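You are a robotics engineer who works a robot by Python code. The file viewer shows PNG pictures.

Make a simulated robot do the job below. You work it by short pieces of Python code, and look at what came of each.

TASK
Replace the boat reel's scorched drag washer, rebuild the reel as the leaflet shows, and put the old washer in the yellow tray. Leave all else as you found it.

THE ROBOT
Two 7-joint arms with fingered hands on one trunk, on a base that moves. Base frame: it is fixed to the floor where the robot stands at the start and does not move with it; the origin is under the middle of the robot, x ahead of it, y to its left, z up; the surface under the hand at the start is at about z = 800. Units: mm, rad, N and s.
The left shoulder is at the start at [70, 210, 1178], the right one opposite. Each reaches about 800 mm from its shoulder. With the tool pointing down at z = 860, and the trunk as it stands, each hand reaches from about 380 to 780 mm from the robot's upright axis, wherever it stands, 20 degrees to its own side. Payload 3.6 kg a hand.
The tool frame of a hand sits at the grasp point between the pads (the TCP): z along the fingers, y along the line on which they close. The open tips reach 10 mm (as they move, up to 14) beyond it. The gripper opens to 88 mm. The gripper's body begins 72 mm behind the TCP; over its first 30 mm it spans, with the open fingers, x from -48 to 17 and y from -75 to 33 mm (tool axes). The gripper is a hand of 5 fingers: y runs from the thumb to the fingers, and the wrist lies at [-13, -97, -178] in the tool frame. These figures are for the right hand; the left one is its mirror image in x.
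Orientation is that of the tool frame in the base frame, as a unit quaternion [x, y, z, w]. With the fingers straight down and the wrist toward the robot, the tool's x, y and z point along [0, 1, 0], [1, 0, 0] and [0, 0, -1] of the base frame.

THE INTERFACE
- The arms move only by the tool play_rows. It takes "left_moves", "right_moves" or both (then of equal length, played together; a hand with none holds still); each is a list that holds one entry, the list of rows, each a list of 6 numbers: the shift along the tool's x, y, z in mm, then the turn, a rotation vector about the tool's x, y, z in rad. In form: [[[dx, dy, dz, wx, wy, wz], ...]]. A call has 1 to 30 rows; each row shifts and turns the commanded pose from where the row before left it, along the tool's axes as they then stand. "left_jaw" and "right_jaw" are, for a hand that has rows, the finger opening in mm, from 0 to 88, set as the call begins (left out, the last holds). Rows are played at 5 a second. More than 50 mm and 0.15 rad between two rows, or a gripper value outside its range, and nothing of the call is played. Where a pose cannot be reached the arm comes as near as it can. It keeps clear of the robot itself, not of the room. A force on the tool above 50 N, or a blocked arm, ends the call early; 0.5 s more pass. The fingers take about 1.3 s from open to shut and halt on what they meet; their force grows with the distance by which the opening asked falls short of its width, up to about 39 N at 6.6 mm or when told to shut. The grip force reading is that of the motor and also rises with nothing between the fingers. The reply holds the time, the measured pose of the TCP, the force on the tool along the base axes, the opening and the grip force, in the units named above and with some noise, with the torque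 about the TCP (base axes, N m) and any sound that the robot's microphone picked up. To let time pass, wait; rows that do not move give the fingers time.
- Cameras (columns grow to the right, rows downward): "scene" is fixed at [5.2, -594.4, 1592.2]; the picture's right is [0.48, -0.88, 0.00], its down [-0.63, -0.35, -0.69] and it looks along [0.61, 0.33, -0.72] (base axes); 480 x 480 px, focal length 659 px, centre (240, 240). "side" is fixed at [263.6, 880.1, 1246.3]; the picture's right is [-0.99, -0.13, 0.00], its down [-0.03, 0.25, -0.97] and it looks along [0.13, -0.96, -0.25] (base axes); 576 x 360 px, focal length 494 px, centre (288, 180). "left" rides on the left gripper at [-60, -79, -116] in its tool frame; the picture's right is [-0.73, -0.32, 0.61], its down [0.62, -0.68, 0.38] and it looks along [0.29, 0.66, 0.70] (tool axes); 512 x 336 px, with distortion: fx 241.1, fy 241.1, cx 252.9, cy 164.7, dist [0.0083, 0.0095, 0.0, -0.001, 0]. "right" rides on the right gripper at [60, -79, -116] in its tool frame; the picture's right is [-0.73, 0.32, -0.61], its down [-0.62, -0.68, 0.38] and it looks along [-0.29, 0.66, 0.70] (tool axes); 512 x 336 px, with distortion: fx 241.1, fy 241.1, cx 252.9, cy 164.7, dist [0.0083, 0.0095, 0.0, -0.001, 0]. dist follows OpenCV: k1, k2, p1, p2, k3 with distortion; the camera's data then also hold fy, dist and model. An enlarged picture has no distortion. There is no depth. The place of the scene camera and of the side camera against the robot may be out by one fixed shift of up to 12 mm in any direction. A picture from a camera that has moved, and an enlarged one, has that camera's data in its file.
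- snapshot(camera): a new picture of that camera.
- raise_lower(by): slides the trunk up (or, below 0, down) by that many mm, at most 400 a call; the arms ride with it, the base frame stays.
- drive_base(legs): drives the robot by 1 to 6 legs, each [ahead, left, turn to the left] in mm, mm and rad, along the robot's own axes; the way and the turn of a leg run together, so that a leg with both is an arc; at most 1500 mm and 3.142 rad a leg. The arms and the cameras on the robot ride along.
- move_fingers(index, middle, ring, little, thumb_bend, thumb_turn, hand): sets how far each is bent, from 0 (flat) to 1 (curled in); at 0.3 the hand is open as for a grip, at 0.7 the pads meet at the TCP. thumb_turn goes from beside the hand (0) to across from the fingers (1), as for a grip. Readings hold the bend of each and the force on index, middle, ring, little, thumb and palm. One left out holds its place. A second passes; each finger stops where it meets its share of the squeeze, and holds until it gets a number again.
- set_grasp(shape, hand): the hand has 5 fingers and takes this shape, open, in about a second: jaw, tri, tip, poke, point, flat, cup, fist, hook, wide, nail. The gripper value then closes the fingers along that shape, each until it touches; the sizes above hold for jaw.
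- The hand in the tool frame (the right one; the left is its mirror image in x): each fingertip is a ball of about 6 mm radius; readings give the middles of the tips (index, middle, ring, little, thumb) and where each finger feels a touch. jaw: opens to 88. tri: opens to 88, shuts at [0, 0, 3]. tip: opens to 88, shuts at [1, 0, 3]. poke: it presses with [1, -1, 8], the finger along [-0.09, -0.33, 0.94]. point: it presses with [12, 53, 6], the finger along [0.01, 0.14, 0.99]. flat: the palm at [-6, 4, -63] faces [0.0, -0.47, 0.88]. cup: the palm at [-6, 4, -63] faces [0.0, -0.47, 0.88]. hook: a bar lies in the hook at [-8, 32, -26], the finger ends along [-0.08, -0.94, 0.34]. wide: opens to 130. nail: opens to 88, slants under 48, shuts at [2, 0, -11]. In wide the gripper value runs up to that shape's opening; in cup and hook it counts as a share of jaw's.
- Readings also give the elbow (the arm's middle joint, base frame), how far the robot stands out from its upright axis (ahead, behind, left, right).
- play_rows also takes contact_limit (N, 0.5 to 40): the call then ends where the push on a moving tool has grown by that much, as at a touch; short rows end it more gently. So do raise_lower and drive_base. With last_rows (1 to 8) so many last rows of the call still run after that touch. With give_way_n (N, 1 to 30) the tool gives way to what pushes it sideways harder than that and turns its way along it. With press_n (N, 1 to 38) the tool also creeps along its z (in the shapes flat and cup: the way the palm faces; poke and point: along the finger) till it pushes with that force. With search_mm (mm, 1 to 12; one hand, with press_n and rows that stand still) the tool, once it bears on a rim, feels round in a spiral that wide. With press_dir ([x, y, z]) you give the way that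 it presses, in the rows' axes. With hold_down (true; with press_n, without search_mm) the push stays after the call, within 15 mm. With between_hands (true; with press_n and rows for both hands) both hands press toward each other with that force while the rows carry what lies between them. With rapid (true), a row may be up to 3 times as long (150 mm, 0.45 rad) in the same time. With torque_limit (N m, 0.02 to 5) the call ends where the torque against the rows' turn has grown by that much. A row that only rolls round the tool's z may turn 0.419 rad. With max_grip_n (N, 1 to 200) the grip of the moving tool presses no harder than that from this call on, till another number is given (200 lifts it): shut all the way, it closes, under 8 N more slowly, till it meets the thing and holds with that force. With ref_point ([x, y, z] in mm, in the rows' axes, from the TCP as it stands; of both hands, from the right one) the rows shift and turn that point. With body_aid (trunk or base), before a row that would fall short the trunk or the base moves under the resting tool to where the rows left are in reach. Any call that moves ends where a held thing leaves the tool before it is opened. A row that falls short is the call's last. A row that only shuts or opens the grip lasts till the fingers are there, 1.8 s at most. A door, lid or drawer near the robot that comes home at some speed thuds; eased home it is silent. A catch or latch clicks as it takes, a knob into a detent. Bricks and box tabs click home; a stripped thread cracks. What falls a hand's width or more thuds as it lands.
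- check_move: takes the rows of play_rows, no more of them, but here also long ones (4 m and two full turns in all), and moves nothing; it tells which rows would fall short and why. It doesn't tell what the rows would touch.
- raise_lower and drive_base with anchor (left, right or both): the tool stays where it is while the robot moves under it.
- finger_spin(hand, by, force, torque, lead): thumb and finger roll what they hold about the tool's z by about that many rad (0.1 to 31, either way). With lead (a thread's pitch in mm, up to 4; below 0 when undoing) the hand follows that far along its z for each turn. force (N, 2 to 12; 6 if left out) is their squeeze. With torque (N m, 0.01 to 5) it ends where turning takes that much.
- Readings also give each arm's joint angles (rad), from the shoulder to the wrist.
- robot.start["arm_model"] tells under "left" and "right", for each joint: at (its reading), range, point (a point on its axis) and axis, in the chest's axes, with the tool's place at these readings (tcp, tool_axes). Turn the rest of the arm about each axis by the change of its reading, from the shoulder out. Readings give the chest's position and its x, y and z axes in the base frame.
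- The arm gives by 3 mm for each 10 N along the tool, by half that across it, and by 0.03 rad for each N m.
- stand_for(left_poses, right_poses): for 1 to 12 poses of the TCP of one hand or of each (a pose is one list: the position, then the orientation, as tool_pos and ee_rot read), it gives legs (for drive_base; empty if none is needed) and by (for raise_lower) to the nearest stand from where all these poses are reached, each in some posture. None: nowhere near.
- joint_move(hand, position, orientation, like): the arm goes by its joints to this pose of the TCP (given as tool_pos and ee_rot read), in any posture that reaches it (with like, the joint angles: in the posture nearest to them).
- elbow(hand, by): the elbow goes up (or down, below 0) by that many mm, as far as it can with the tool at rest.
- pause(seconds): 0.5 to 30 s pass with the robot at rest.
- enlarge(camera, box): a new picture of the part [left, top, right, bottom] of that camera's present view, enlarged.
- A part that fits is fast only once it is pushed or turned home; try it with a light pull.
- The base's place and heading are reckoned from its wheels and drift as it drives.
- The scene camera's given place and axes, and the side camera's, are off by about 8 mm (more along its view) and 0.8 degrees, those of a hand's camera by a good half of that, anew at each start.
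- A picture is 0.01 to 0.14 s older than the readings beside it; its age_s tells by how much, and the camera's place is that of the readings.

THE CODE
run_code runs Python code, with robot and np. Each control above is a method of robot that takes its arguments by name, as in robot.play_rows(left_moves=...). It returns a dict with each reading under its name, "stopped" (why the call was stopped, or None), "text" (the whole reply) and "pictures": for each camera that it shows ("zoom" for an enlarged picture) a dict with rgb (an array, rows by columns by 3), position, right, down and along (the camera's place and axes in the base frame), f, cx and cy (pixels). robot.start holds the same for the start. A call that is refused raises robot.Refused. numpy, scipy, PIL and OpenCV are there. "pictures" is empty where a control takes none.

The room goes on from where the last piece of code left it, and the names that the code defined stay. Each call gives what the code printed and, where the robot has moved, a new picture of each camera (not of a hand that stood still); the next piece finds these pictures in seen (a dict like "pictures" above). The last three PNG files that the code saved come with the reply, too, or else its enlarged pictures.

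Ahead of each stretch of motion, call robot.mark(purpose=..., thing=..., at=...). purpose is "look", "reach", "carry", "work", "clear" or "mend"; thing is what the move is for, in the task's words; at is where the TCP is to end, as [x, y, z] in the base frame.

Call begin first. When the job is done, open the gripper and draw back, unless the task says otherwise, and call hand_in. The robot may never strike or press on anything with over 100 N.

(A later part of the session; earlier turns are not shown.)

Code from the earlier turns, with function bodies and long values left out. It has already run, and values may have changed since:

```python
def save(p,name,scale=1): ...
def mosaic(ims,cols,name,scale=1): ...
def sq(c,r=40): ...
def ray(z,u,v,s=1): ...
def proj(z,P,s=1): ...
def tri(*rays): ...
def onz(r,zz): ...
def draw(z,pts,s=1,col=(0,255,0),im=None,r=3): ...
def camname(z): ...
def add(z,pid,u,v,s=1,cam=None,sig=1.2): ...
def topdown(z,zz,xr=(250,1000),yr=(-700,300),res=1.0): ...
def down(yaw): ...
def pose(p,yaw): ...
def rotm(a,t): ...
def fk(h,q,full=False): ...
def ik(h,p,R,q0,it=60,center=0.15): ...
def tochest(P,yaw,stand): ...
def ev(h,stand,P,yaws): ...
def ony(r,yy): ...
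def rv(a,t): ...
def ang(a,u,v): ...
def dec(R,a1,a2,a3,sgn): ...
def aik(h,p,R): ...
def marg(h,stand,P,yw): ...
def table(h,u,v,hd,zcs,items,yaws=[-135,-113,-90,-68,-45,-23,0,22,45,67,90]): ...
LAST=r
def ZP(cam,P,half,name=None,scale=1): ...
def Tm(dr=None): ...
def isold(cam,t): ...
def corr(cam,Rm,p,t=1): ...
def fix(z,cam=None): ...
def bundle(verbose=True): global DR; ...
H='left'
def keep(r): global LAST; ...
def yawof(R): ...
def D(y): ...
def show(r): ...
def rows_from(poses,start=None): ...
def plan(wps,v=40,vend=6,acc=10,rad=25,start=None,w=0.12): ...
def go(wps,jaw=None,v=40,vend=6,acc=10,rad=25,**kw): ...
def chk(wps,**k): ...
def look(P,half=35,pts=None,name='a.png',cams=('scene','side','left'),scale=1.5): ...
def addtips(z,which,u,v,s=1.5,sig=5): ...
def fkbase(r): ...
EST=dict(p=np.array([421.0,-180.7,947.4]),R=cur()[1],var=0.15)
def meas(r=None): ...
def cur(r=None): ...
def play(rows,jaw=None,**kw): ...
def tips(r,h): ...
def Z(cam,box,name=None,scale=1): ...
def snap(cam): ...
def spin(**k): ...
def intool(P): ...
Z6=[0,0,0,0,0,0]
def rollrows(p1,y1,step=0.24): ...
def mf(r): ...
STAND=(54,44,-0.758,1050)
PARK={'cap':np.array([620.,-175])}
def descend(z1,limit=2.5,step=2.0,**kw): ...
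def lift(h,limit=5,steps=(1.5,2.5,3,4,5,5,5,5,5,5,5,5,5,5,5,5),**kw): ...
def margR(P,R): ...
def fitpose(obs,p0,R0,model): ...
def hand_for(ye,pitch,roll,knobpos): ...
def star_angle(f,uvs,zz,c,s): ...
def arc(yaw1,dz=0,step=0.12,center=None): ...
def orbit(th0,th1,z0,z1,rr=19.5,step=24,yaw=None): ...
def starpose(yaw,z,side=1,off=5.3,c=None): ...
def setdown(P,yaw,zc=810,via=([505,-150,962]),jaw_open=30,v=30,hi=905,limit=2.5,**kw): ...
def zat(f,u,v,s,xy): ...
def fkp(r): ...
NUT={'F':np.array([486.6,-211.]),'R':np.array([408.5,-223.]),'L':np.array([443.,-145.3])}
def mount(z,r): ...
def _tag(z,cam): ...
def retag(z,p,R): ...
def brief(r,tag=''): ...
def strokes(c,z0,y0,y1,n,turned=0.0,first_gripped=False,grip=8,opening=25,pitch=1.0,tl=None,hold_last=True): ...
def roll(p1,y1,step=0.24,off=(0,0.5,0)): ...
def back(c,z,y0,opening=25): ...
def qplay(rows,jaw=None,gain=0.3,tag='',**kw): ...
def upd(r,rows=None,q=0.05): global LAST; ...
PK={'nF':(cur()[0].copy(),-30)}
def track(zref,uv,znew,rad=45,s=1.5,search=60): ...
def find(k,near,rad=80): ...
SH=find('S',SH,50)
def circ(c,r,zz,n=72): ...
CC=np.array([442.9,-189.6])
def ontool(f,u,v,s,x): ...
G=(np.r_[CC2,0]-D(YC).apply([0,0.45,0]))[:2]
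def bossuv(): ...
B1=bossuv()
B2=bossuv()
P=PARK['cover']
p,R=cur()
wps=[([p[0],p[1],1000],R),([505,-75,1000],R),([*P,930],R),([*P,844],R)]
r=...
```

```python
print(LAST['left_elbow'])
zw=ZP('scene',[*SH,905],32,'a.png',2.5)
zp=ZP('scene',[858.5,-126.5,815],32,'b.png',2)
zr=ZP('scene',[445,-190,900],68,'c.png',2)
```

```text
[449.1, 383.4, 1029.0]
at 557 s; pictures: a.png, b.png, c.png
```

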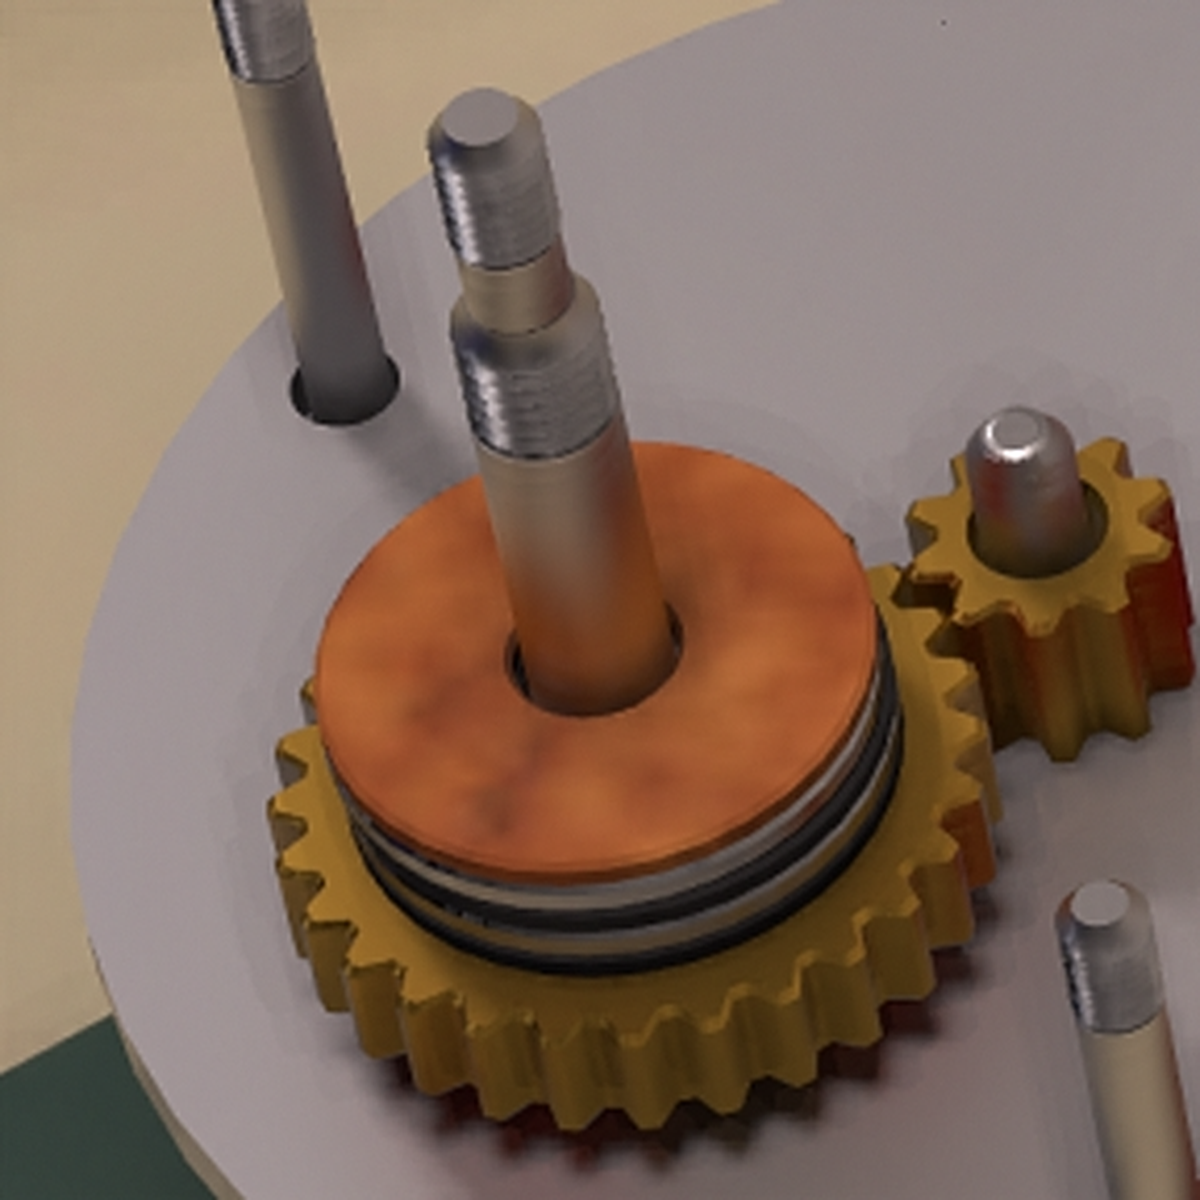

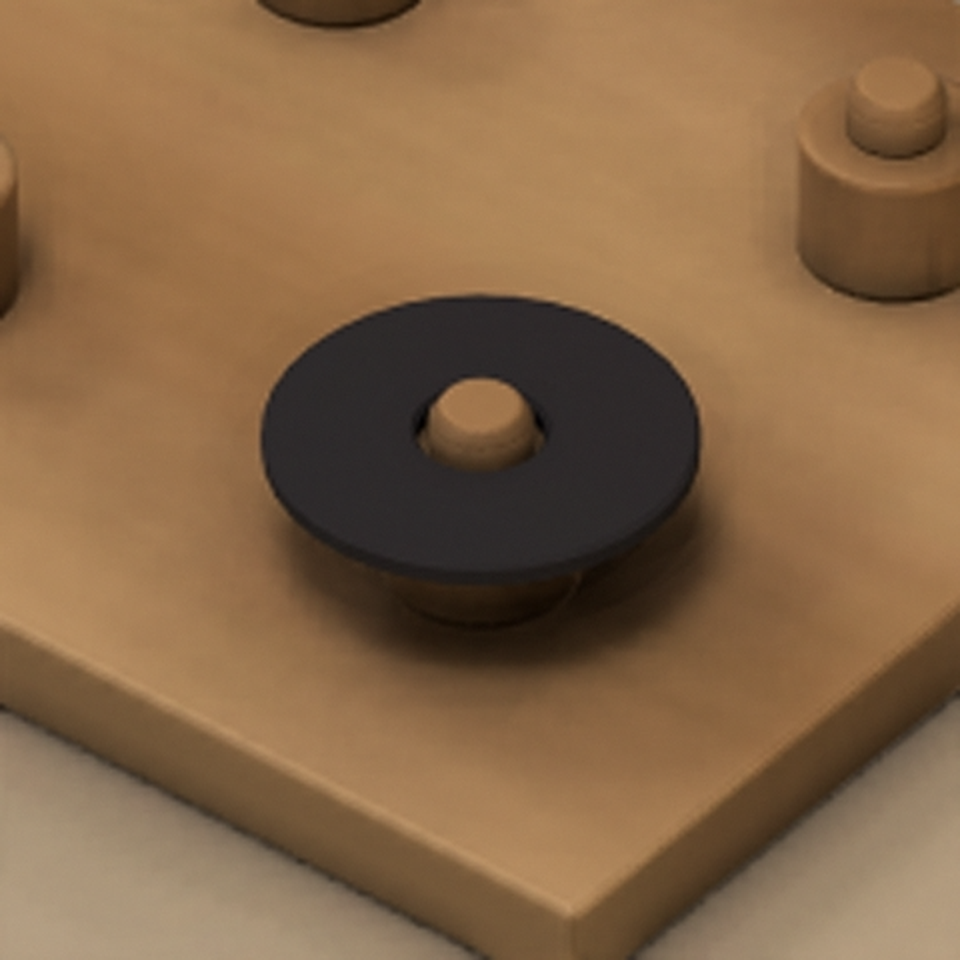

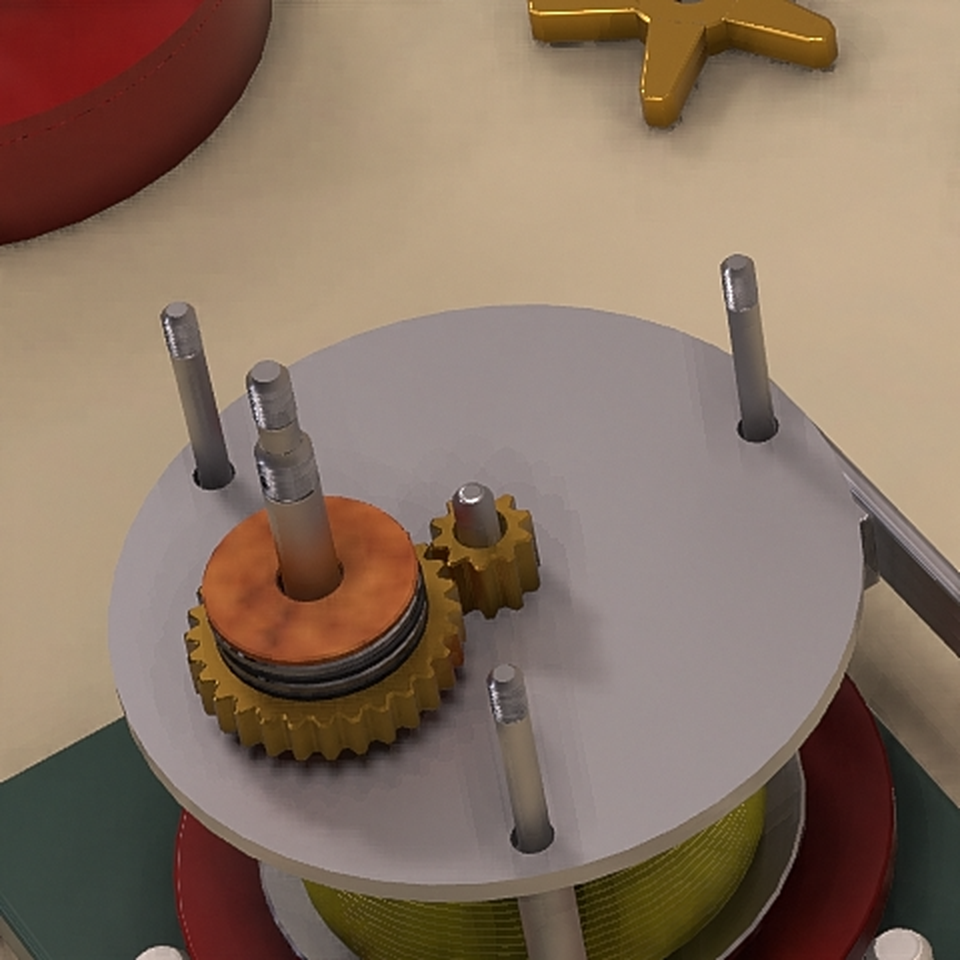

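```python
robot.mark(purpose='clear',thing='red cover',at=[550,7,880])
r=qplay([[0,0,0.6,0,0,0],Z6],tag='settle')
r=qplay([Z6,Z6],jaw=36,tag='open')
PK['cover']=(cur()[0].copy(),yawof(cur()[1]))
p,R=cur();YW2=-72
robot.mark(purpose='reach',thing='scorched drag washer',at=[*SH,905])
wps=[([p[0],p[1],880],R),([490,-70,972],-75),([*SH,972],YW2),([*SH,935],YW2)]
r=go(wps[:3],rad=35,vend=4,v=32,acc=8,jaw=38)
z1=ZP('side',[*SH,897],14,'a.png',2.5)
z2=ZP('left',[*SH,905],35,'b.png',2)
```

```text
settle t 557.0 p [549.8   7.6 837.8] yaw -80 F [-1.1 -0.9 -1.3] Mz -0.02 open 15.7 ff [4.6, 7.5, 10.5]  
open t 558.9 p [549.3   7.9 838.6] yaw -80 F [-0.22  0.02  0.97] Mz 0.0 open 32.6 ff [1.6, 0.0, 0.0]  
t 562.3 stop: None | p [ 419.9 -181.2  972.4] yaw -71.9 tilt [-0.17  0.32] F [0.2, -1.3, 0.6] M [0.02, -0.03, -0.03] open 39.4 grip 0.0 ff [0.0, 0.0, 0.0, 0.0, 0.0, 0.1]
   tips [[-6.9, 24.9, 3.0], [6.9, 24.4, 2.5], [20.5, -5.7, -46.5], [30.5, -6.8, -51.8], [-0.1, -26.6, 2.1]] q [2.122, 0.859, -1.782, 2.302, 1.435, -1.122, 1.037] chest z 1049.6
   * left joints allow a turn about the tool's z of: [1.92, -2.094]
   est [ 419.4  -180.64  972.19]
at 562 s; pictures: scene, left, side, a.png, b.png
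```

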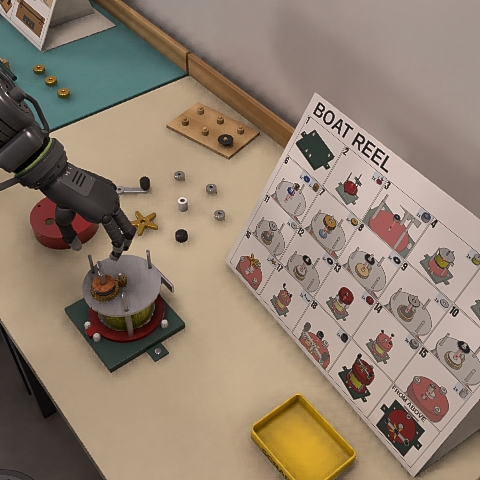

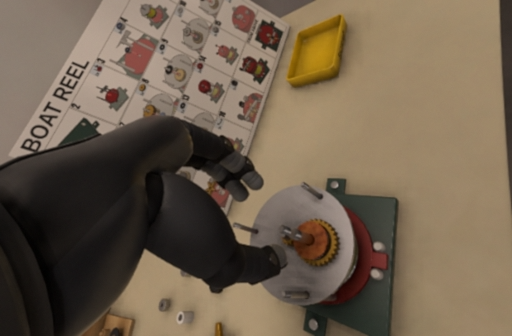

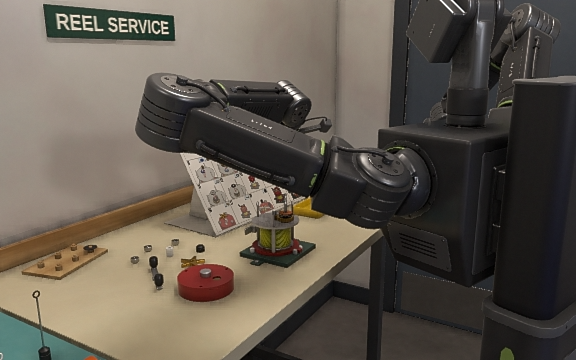

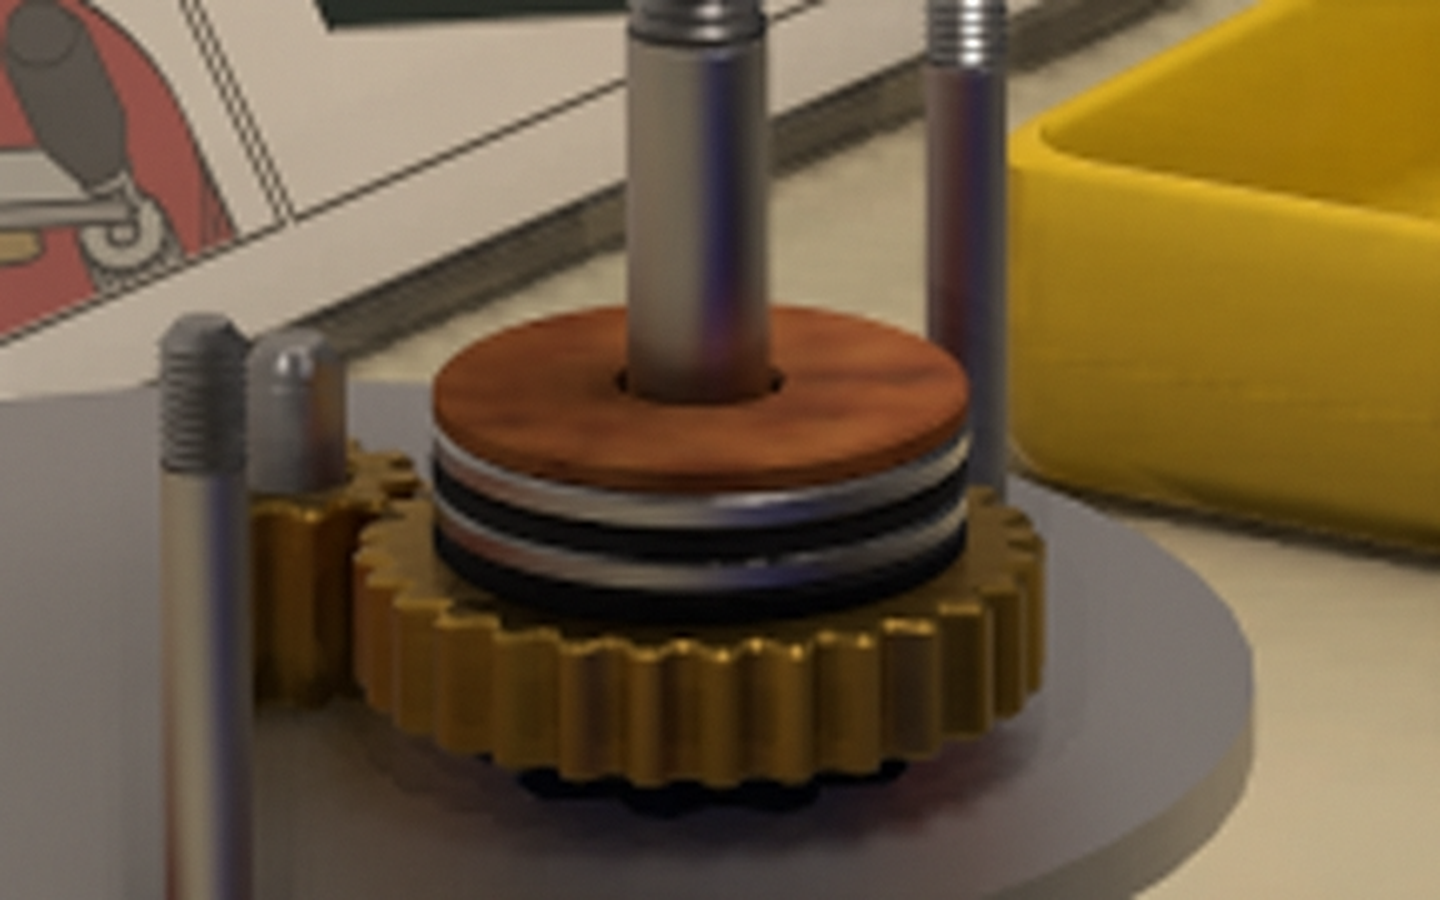

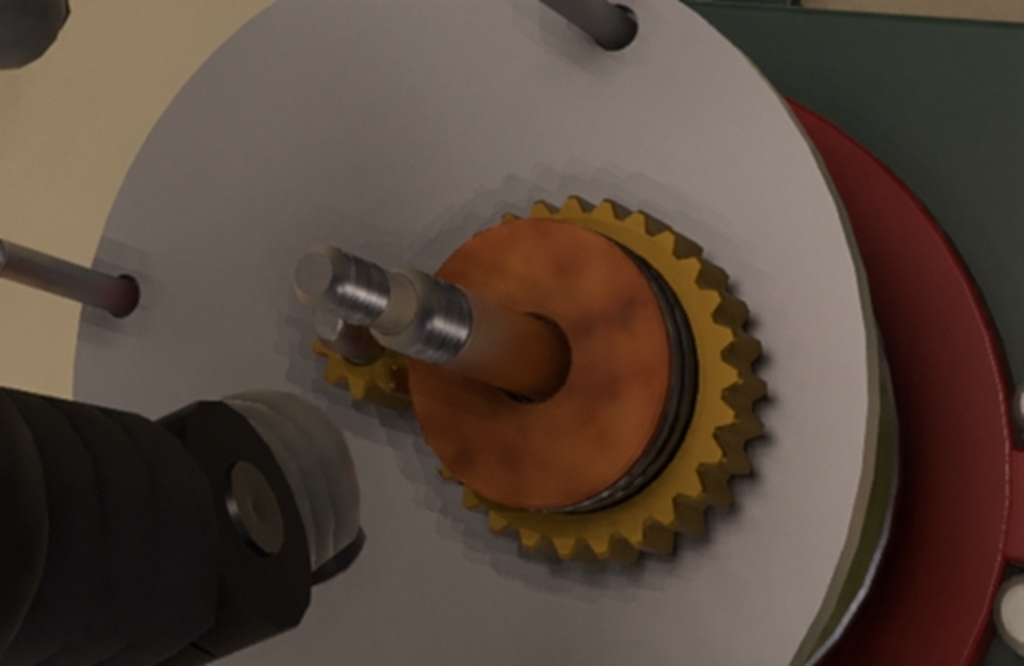

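```python
WC,e=tri(ray(fix(z1),702,388,2.5),ray(fix(zw),597,657,2.5));print(WC,e)
print(onz(ray(fix(z2),541,363,2),WC[2]))
print('pin',tri(ray(fix(z1),298,338,2.5),ray(fix(zw),1020,430,2.5)))
print('top',tri(ray(fix(z2),313,273,2),ray(fix(zw),480,115,2.5)))
r=robot.set_grasp(shape='nail',hand=H);upd(r,[]);show(r)
r=go([([*SH,968],-25),([*SH,962],12)],jaw=38,v=20,vend=5,acc=6)
zs=look([*SH,975],45,cams=('scene','side','left'))
```

```text
[ 418.81 -179.3   900.48] [0.03, 0.03]
[ 418.33 -177.91  900.48]
pin (array([ 443.18, -189.6 ,  899.39]), [0.17, 0.17])
top (array([ 419.59, -178.94,  943.9 ]), [0.08, 0.08])
t 563.2 stop: None | p [ 419.9 -181.1  972.4] yaw -71.9 tilt [-0.17  0.32] F [0.6, -0.7, -0.3] M [0.0, -0.03, -0.01] open 78.6 grip 0.1 ff [0.0, 0.0, 0.0, 0.0, 0.0, 0.0]
   tips [[-0.7, 49.1, 1.6], [8.3, -3.0, -36.0], [20.5, -5.7, -46.5], [30.5, -6.8, -51.8], [-0.2, -49.7, 1.0]] q [2.122, 0.859, -1.782, 2.302, 1.433, -1.122, 1.037] chest z 1049.6
t 567.3 stop: None | p [ 417.8 -180.2  961.2] yaw 11.4 tilt [-0.09  0.07] F [0.6, 0.2, -0.2] M [0.0, 0.01, -0.03] open 39.3 grip 0.1 ff [0.0, 0.0, 0.0, 0.0, 0.1, 0.1]
   tips [[-0.6, 25.5, -11.2], [7.5, -2.9, -40.1], [20.5, -5.7, -46.5], [30.5, -6.8, -51.8], [-0.9, -25.8, -12.4]] q [2.592, 0.15, -2.276, 2.073, 1.943, -1.335, 2.402] chest z 1049.8
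   * left joints allow a turn about the tool's z of: [3.491, -0.698]
   est [ 418.54 -180.14  961.72]
at 567 s; pictures: scene, left, side, a.png
```

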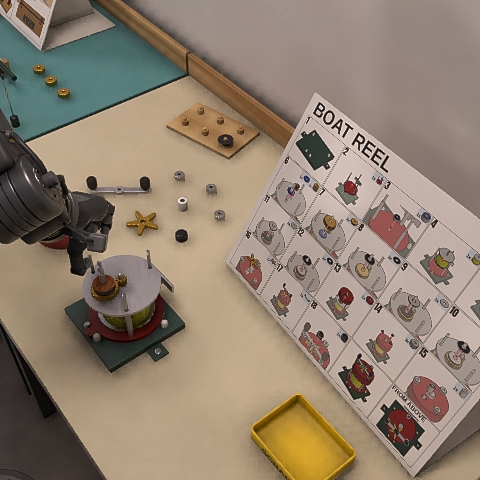

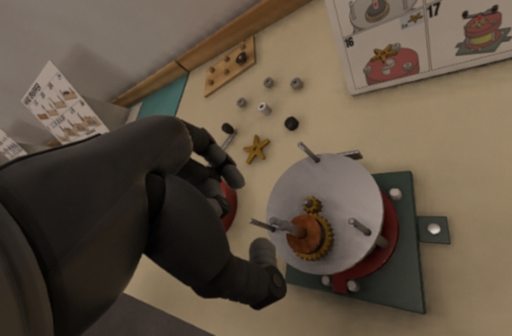

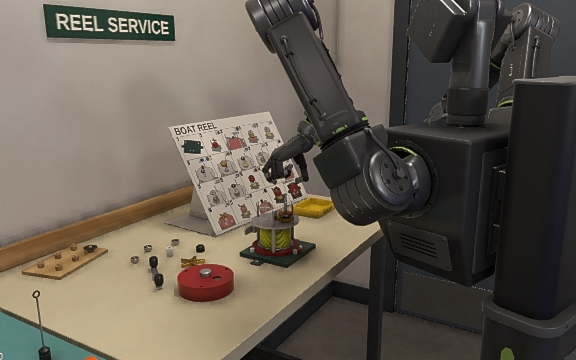

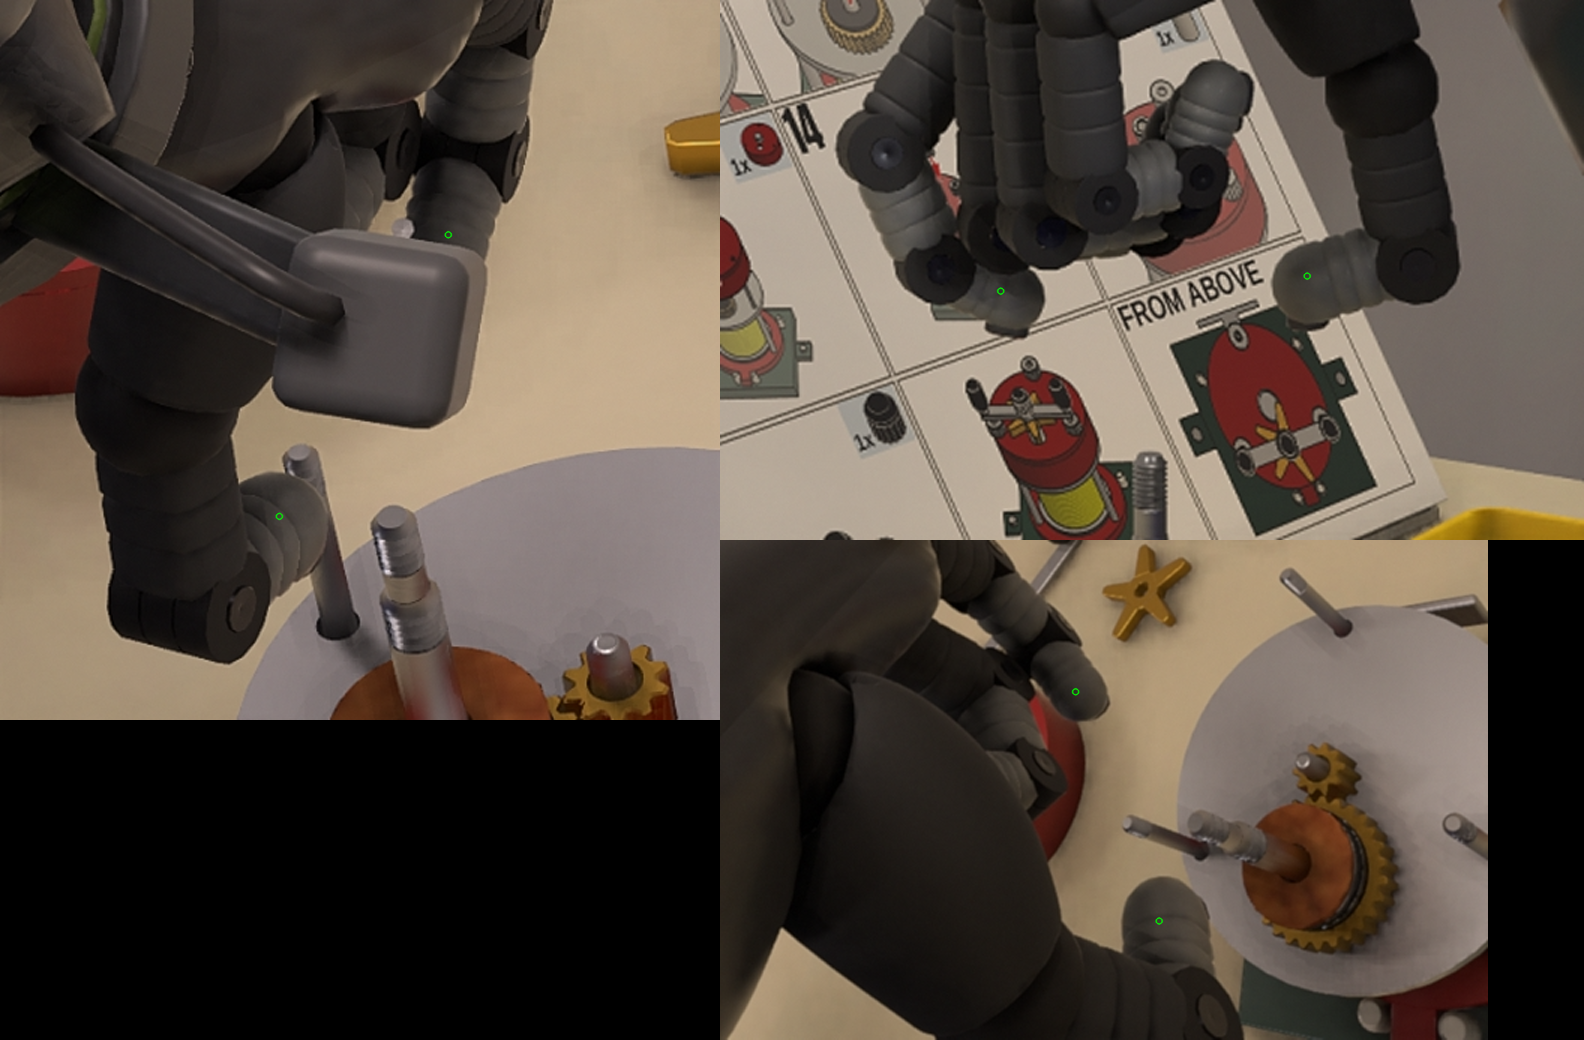

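```python
p,R=cur()
zi=ZP('side',p+R.apply([0,22,-10]),12,'a.png',2);zt=ZP('side',p+R.apply([0,-24,-10]),12,'b.png',2)
zl=ZP('left',p+R.apply([0,0,-15]),32,'c.png',2.5)
print(zi['f'],zt['f'])
```

```text
7912.7 7912.7
at 567 s; pictures: a.png, b.png, c.png
```

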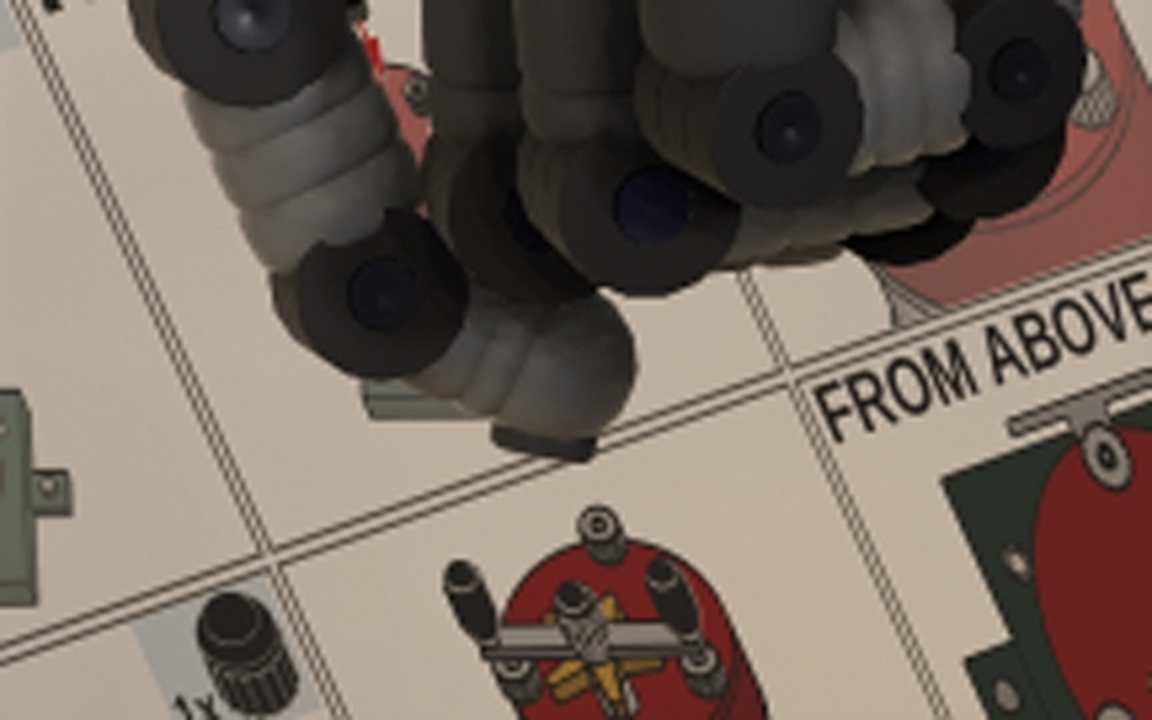

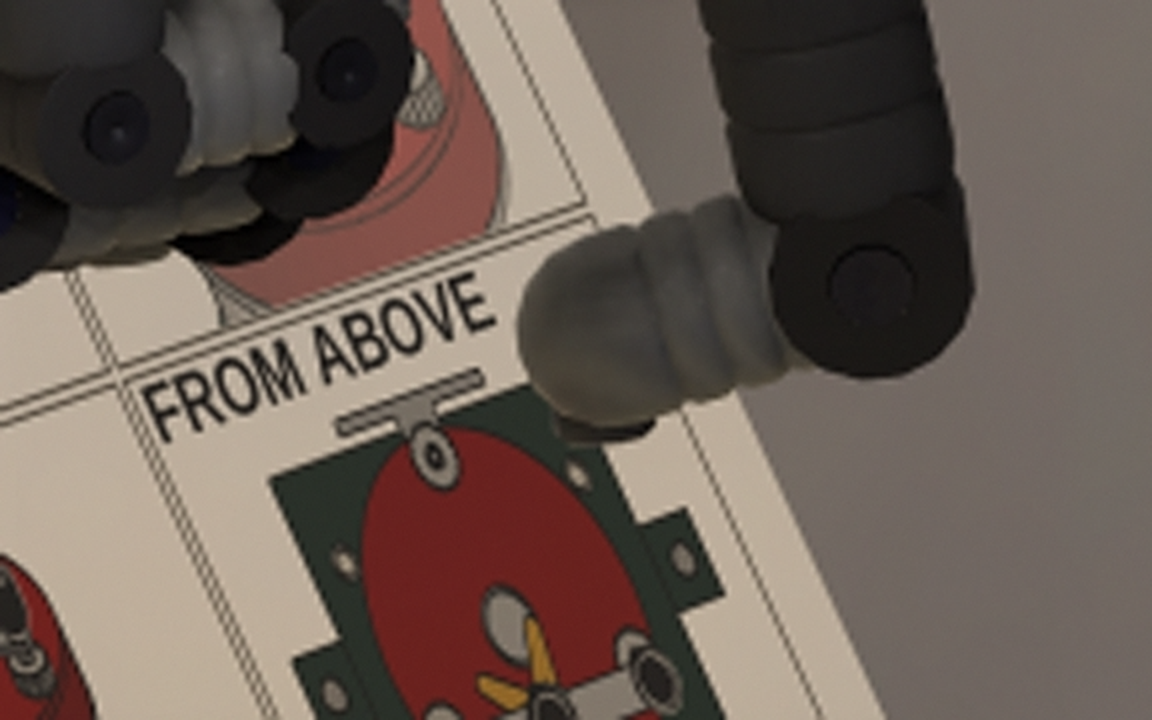

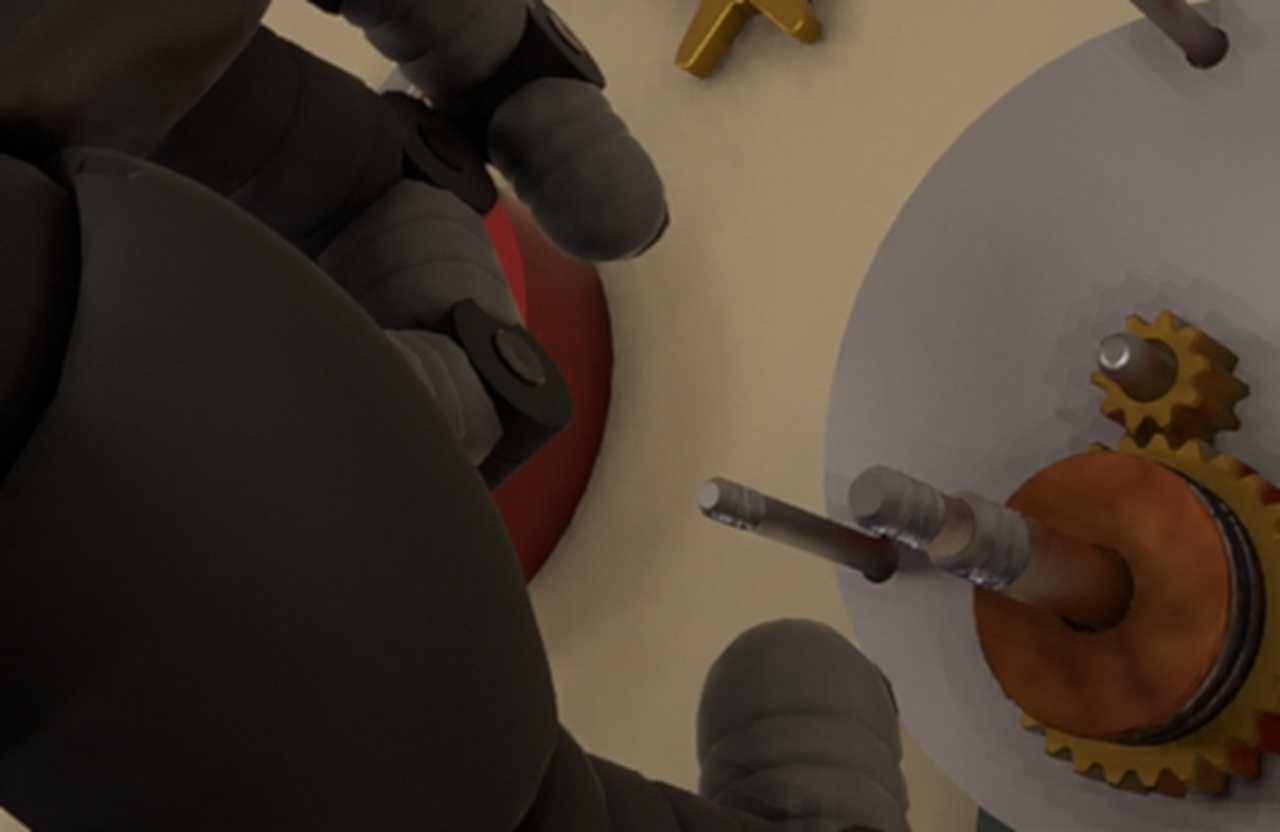

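```python
print('idx nail',ontool(fix(zi),590,462,2,3.0),'thumb nail',ontool(fix(zt),562,447,2,3.0))
print('idx ball',ontool(fix(zi),556,362,2,-0.7),'thumb ball',ontool(fix(zt),610,330,2,-0.7))
m=ontool(fix(zi),905,185,2,14);print('middle dip',m)
for x in (-2,0,2,4): print(x,ontool(fix(zl),518,355,2.5,x))
for x in (-2,-0.7,1): print('balls',x,ontool(fix(zl),600,195,2.5,x),ontool(fix(zl),800,715,2.5,x))
print('shaft top',intool([*SH,944.5]),intool(onz(ray(fix(zl),875,497,2.5),944.2)),intool(onz(ray(fix(zl),1102,590,2.5),900.5)),intool(WC))
```

```text
idx nail [ 3.   21.51 -3.87] thumb nail [  3.   -22.77  -3.76]
idx ball [ -0.7   23.55 -10.05] thumb ball [ -0.7  -26.47 -11.02]
middle dip [ 14.     0.74 -25.51]
-2 [ -2.    -1.15 -31.07]
0 [  0.     1.4  -28.18]
2 [  2.     3.95 -25.28]
4 [  4.     6.5  -22.39]
balls -2 [ -2.    23.63 -12.06] [ -2.   -25.89 -11.72]
balls -0.7 [-0.7  25.83 -9.76] [ -0.7  -24.78  -9.42]
balls 1 [ 1.   28.71 -6.76] [  1.   -23.32  -6.4 ]
shaft top [-0.06  0.4  17.22] [-0.73  1.03 17.52] [-0.82  1.02 61.22] [ 0.74  0.47 61.24]
at 567 s; pictures: none, as the robot has not moved
```

```python
print('ring pip',ontool(fix(zi),650,205,2,28),'little pip',ontool(fix(zi),790,130,2,39),'stud',intool([*NUT['L'],916]))
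p,R=cur();EST['p']=p+R.apply([0.4,-0.9,0]);p,R=cur()
YN=10
GW=(np.r_[SH,0]-D(YN).apply([-3.6,0.2,0]))[:2]
print(D(YN).inv().apply(np.r_[NUT['L']-GW,916-895.2]))
robot.mark(purpose='reach',thing='scorched drag washer',at=[*GW,895.2])
r=go([([*GW,950],YN),([*GW,929],YN)],v=9,vend=4,acc=4,rad=6)
zs=look([*SH,935],30,cams=('scene','side','left'))
```

```text
ring pip [ 28.    18.94 -27.99] little pip [ 39.    10.42 -35.53] stud [31.74 30.1  45.73]
[ 29.13  28.89 -20.8 ]
t 568.8 stop: None | p [ 417.4 -177.6  929.4] yaw 10.2 tilt [ 0.01 -0.16] F [0.7, -0.5, 0.0] M [0.0, 0.0, 0.0] open 39.3 grip 0.1 ff [0.0, 0.0, 0.0, 0.0, 0.0, 0.0]
   tips [[-0.6, 25.5, -11.2], [7.5, -2.9, -40.1], [20.5, -5.7, -46.5], [30.5, -6.8, -51.8], [-0.9, -25.8, -12.4]] q [2.541, 0.127, -2.307, 2.126, 1.862, -1.271, 2.484] chest z 1049.8
   * left joints allow a turn about the tool's z of: [1.571, -0.873]
   est [ 417.88 -176.93  929.13]
at 569 s; pictures: scene, left, side, a.png
```

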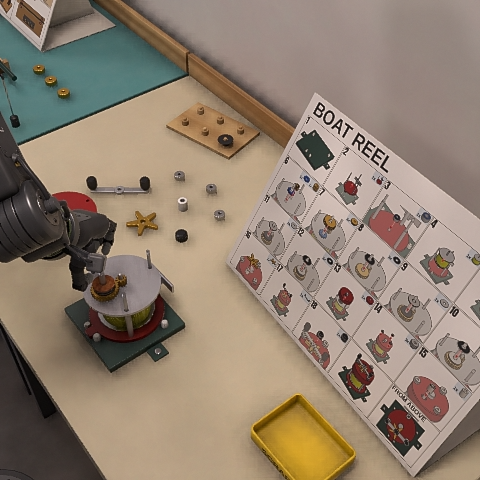

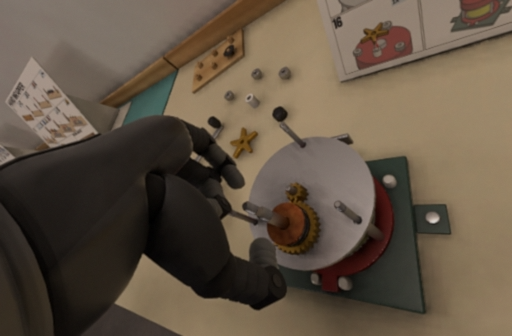

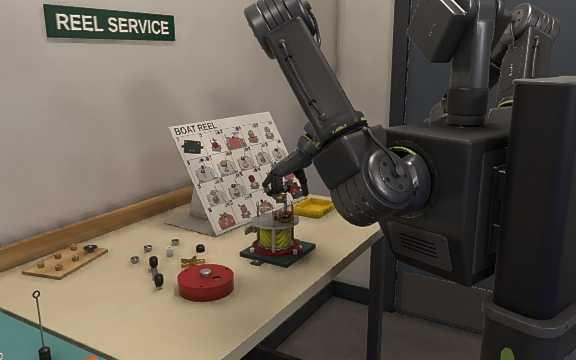

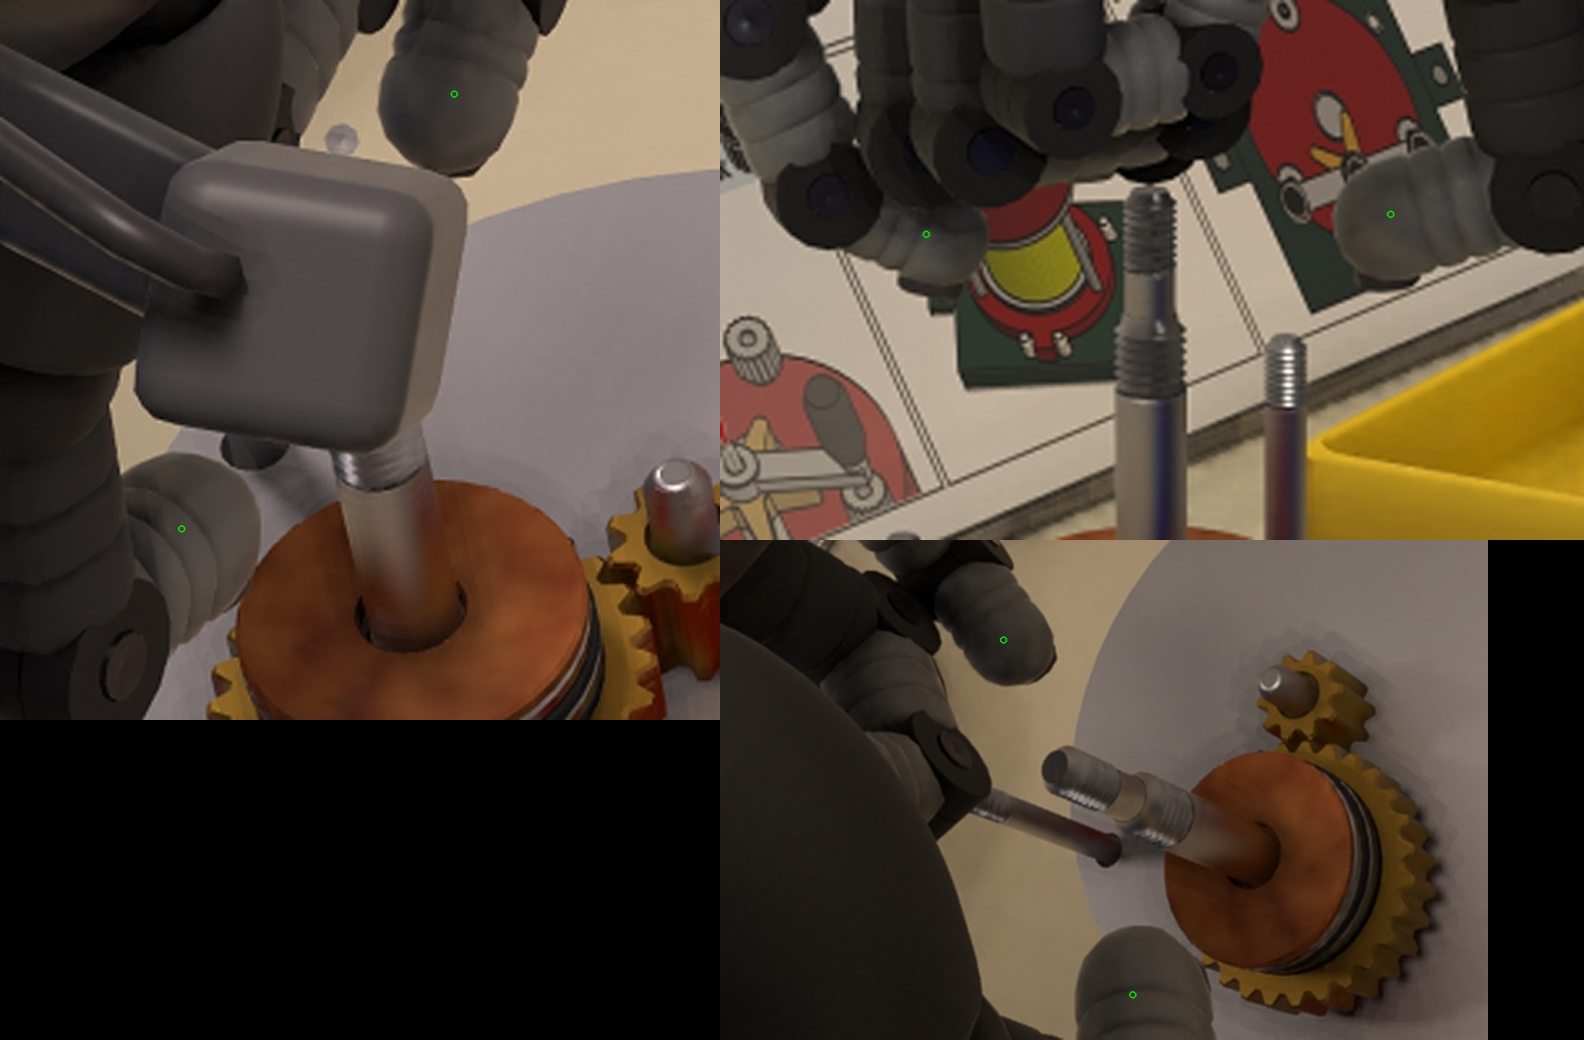

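```python
Ps,e=tri(ray(fix(zs[2]),1056-720,767-540,1.5),ray(fix(zs[1]),1150-720,190,1.5));print(Ps,e,intool(Ps),intool(onz(ray(fix(zs[2]),1056-720,767-540,1.5),944.5)))
print('nails',ontool(fix(zs[1]),960-720,296,1.5,3),ontool(fix(zs[1]),1358-720,290,1.5,3))
p,R=cur()
r=play(rows_from([(np.r_[GW+[0.2,0],z],D(YN)) for z in (927,924.5,922,919,915,911,907,903.5,900.5,898.5)]),contact_limit=2.5)
zs=look([*SH,903],17,cams=('side','left'),scale=2)
```

```text
[ 419.2  -180.18  944.17] [0.12, 0.12] [ -3.46   0.73 -15.03] [ -3.63   0.62 -15.37]
nails [ 3.   21.95 -5.1 ] [  3.   -21.93  -4.9 ]
t 571.3 stop: None | p [ 418.7 -175.8  899.2] yaw 10.2 tilt [ 0.01 -0.16] F [0.0, 0.3, -0.1] M [0.02, 0.0, -0.02] open 39.3 grip 0.0 ff [0.0, 0.0, 0.0, 0.0, 0.0, 0.1]
   tips [[-0.6, 25.5, -11.2], [7.5, -2.9, -40.1], [20.5, -5.7, -46.5], [30.5, -6.8, -51.8], [-0.9, -25.8, -12.4]] q [2.489, 0.082, -2.353, 2.145, 1.805, -1.21, 2.562] chest z 1048.9
   * left joints allow a turn about the tool's z of: [1.571, -1.047]
   est [ 418.43 -176.36  898.72]
at 571 s; pictures: scene, left, side
```

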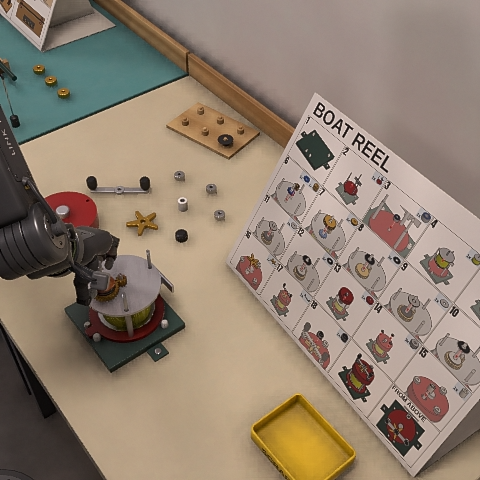

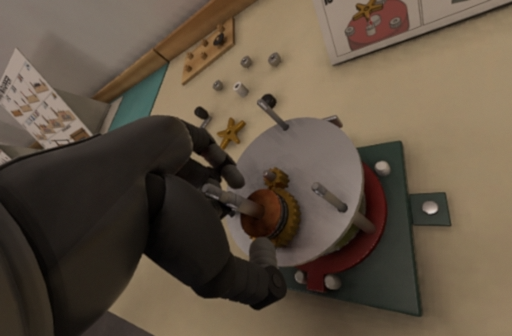

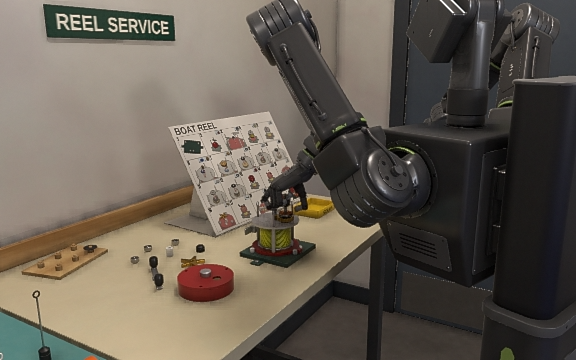

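```python
z1=ZP('side',[*SH,901],14,'a.png',2.5);z2=ZP('left',[*SH,903],32,'b.png',2)
```

```text
at 571 s; pictures: a.png, b.png
```

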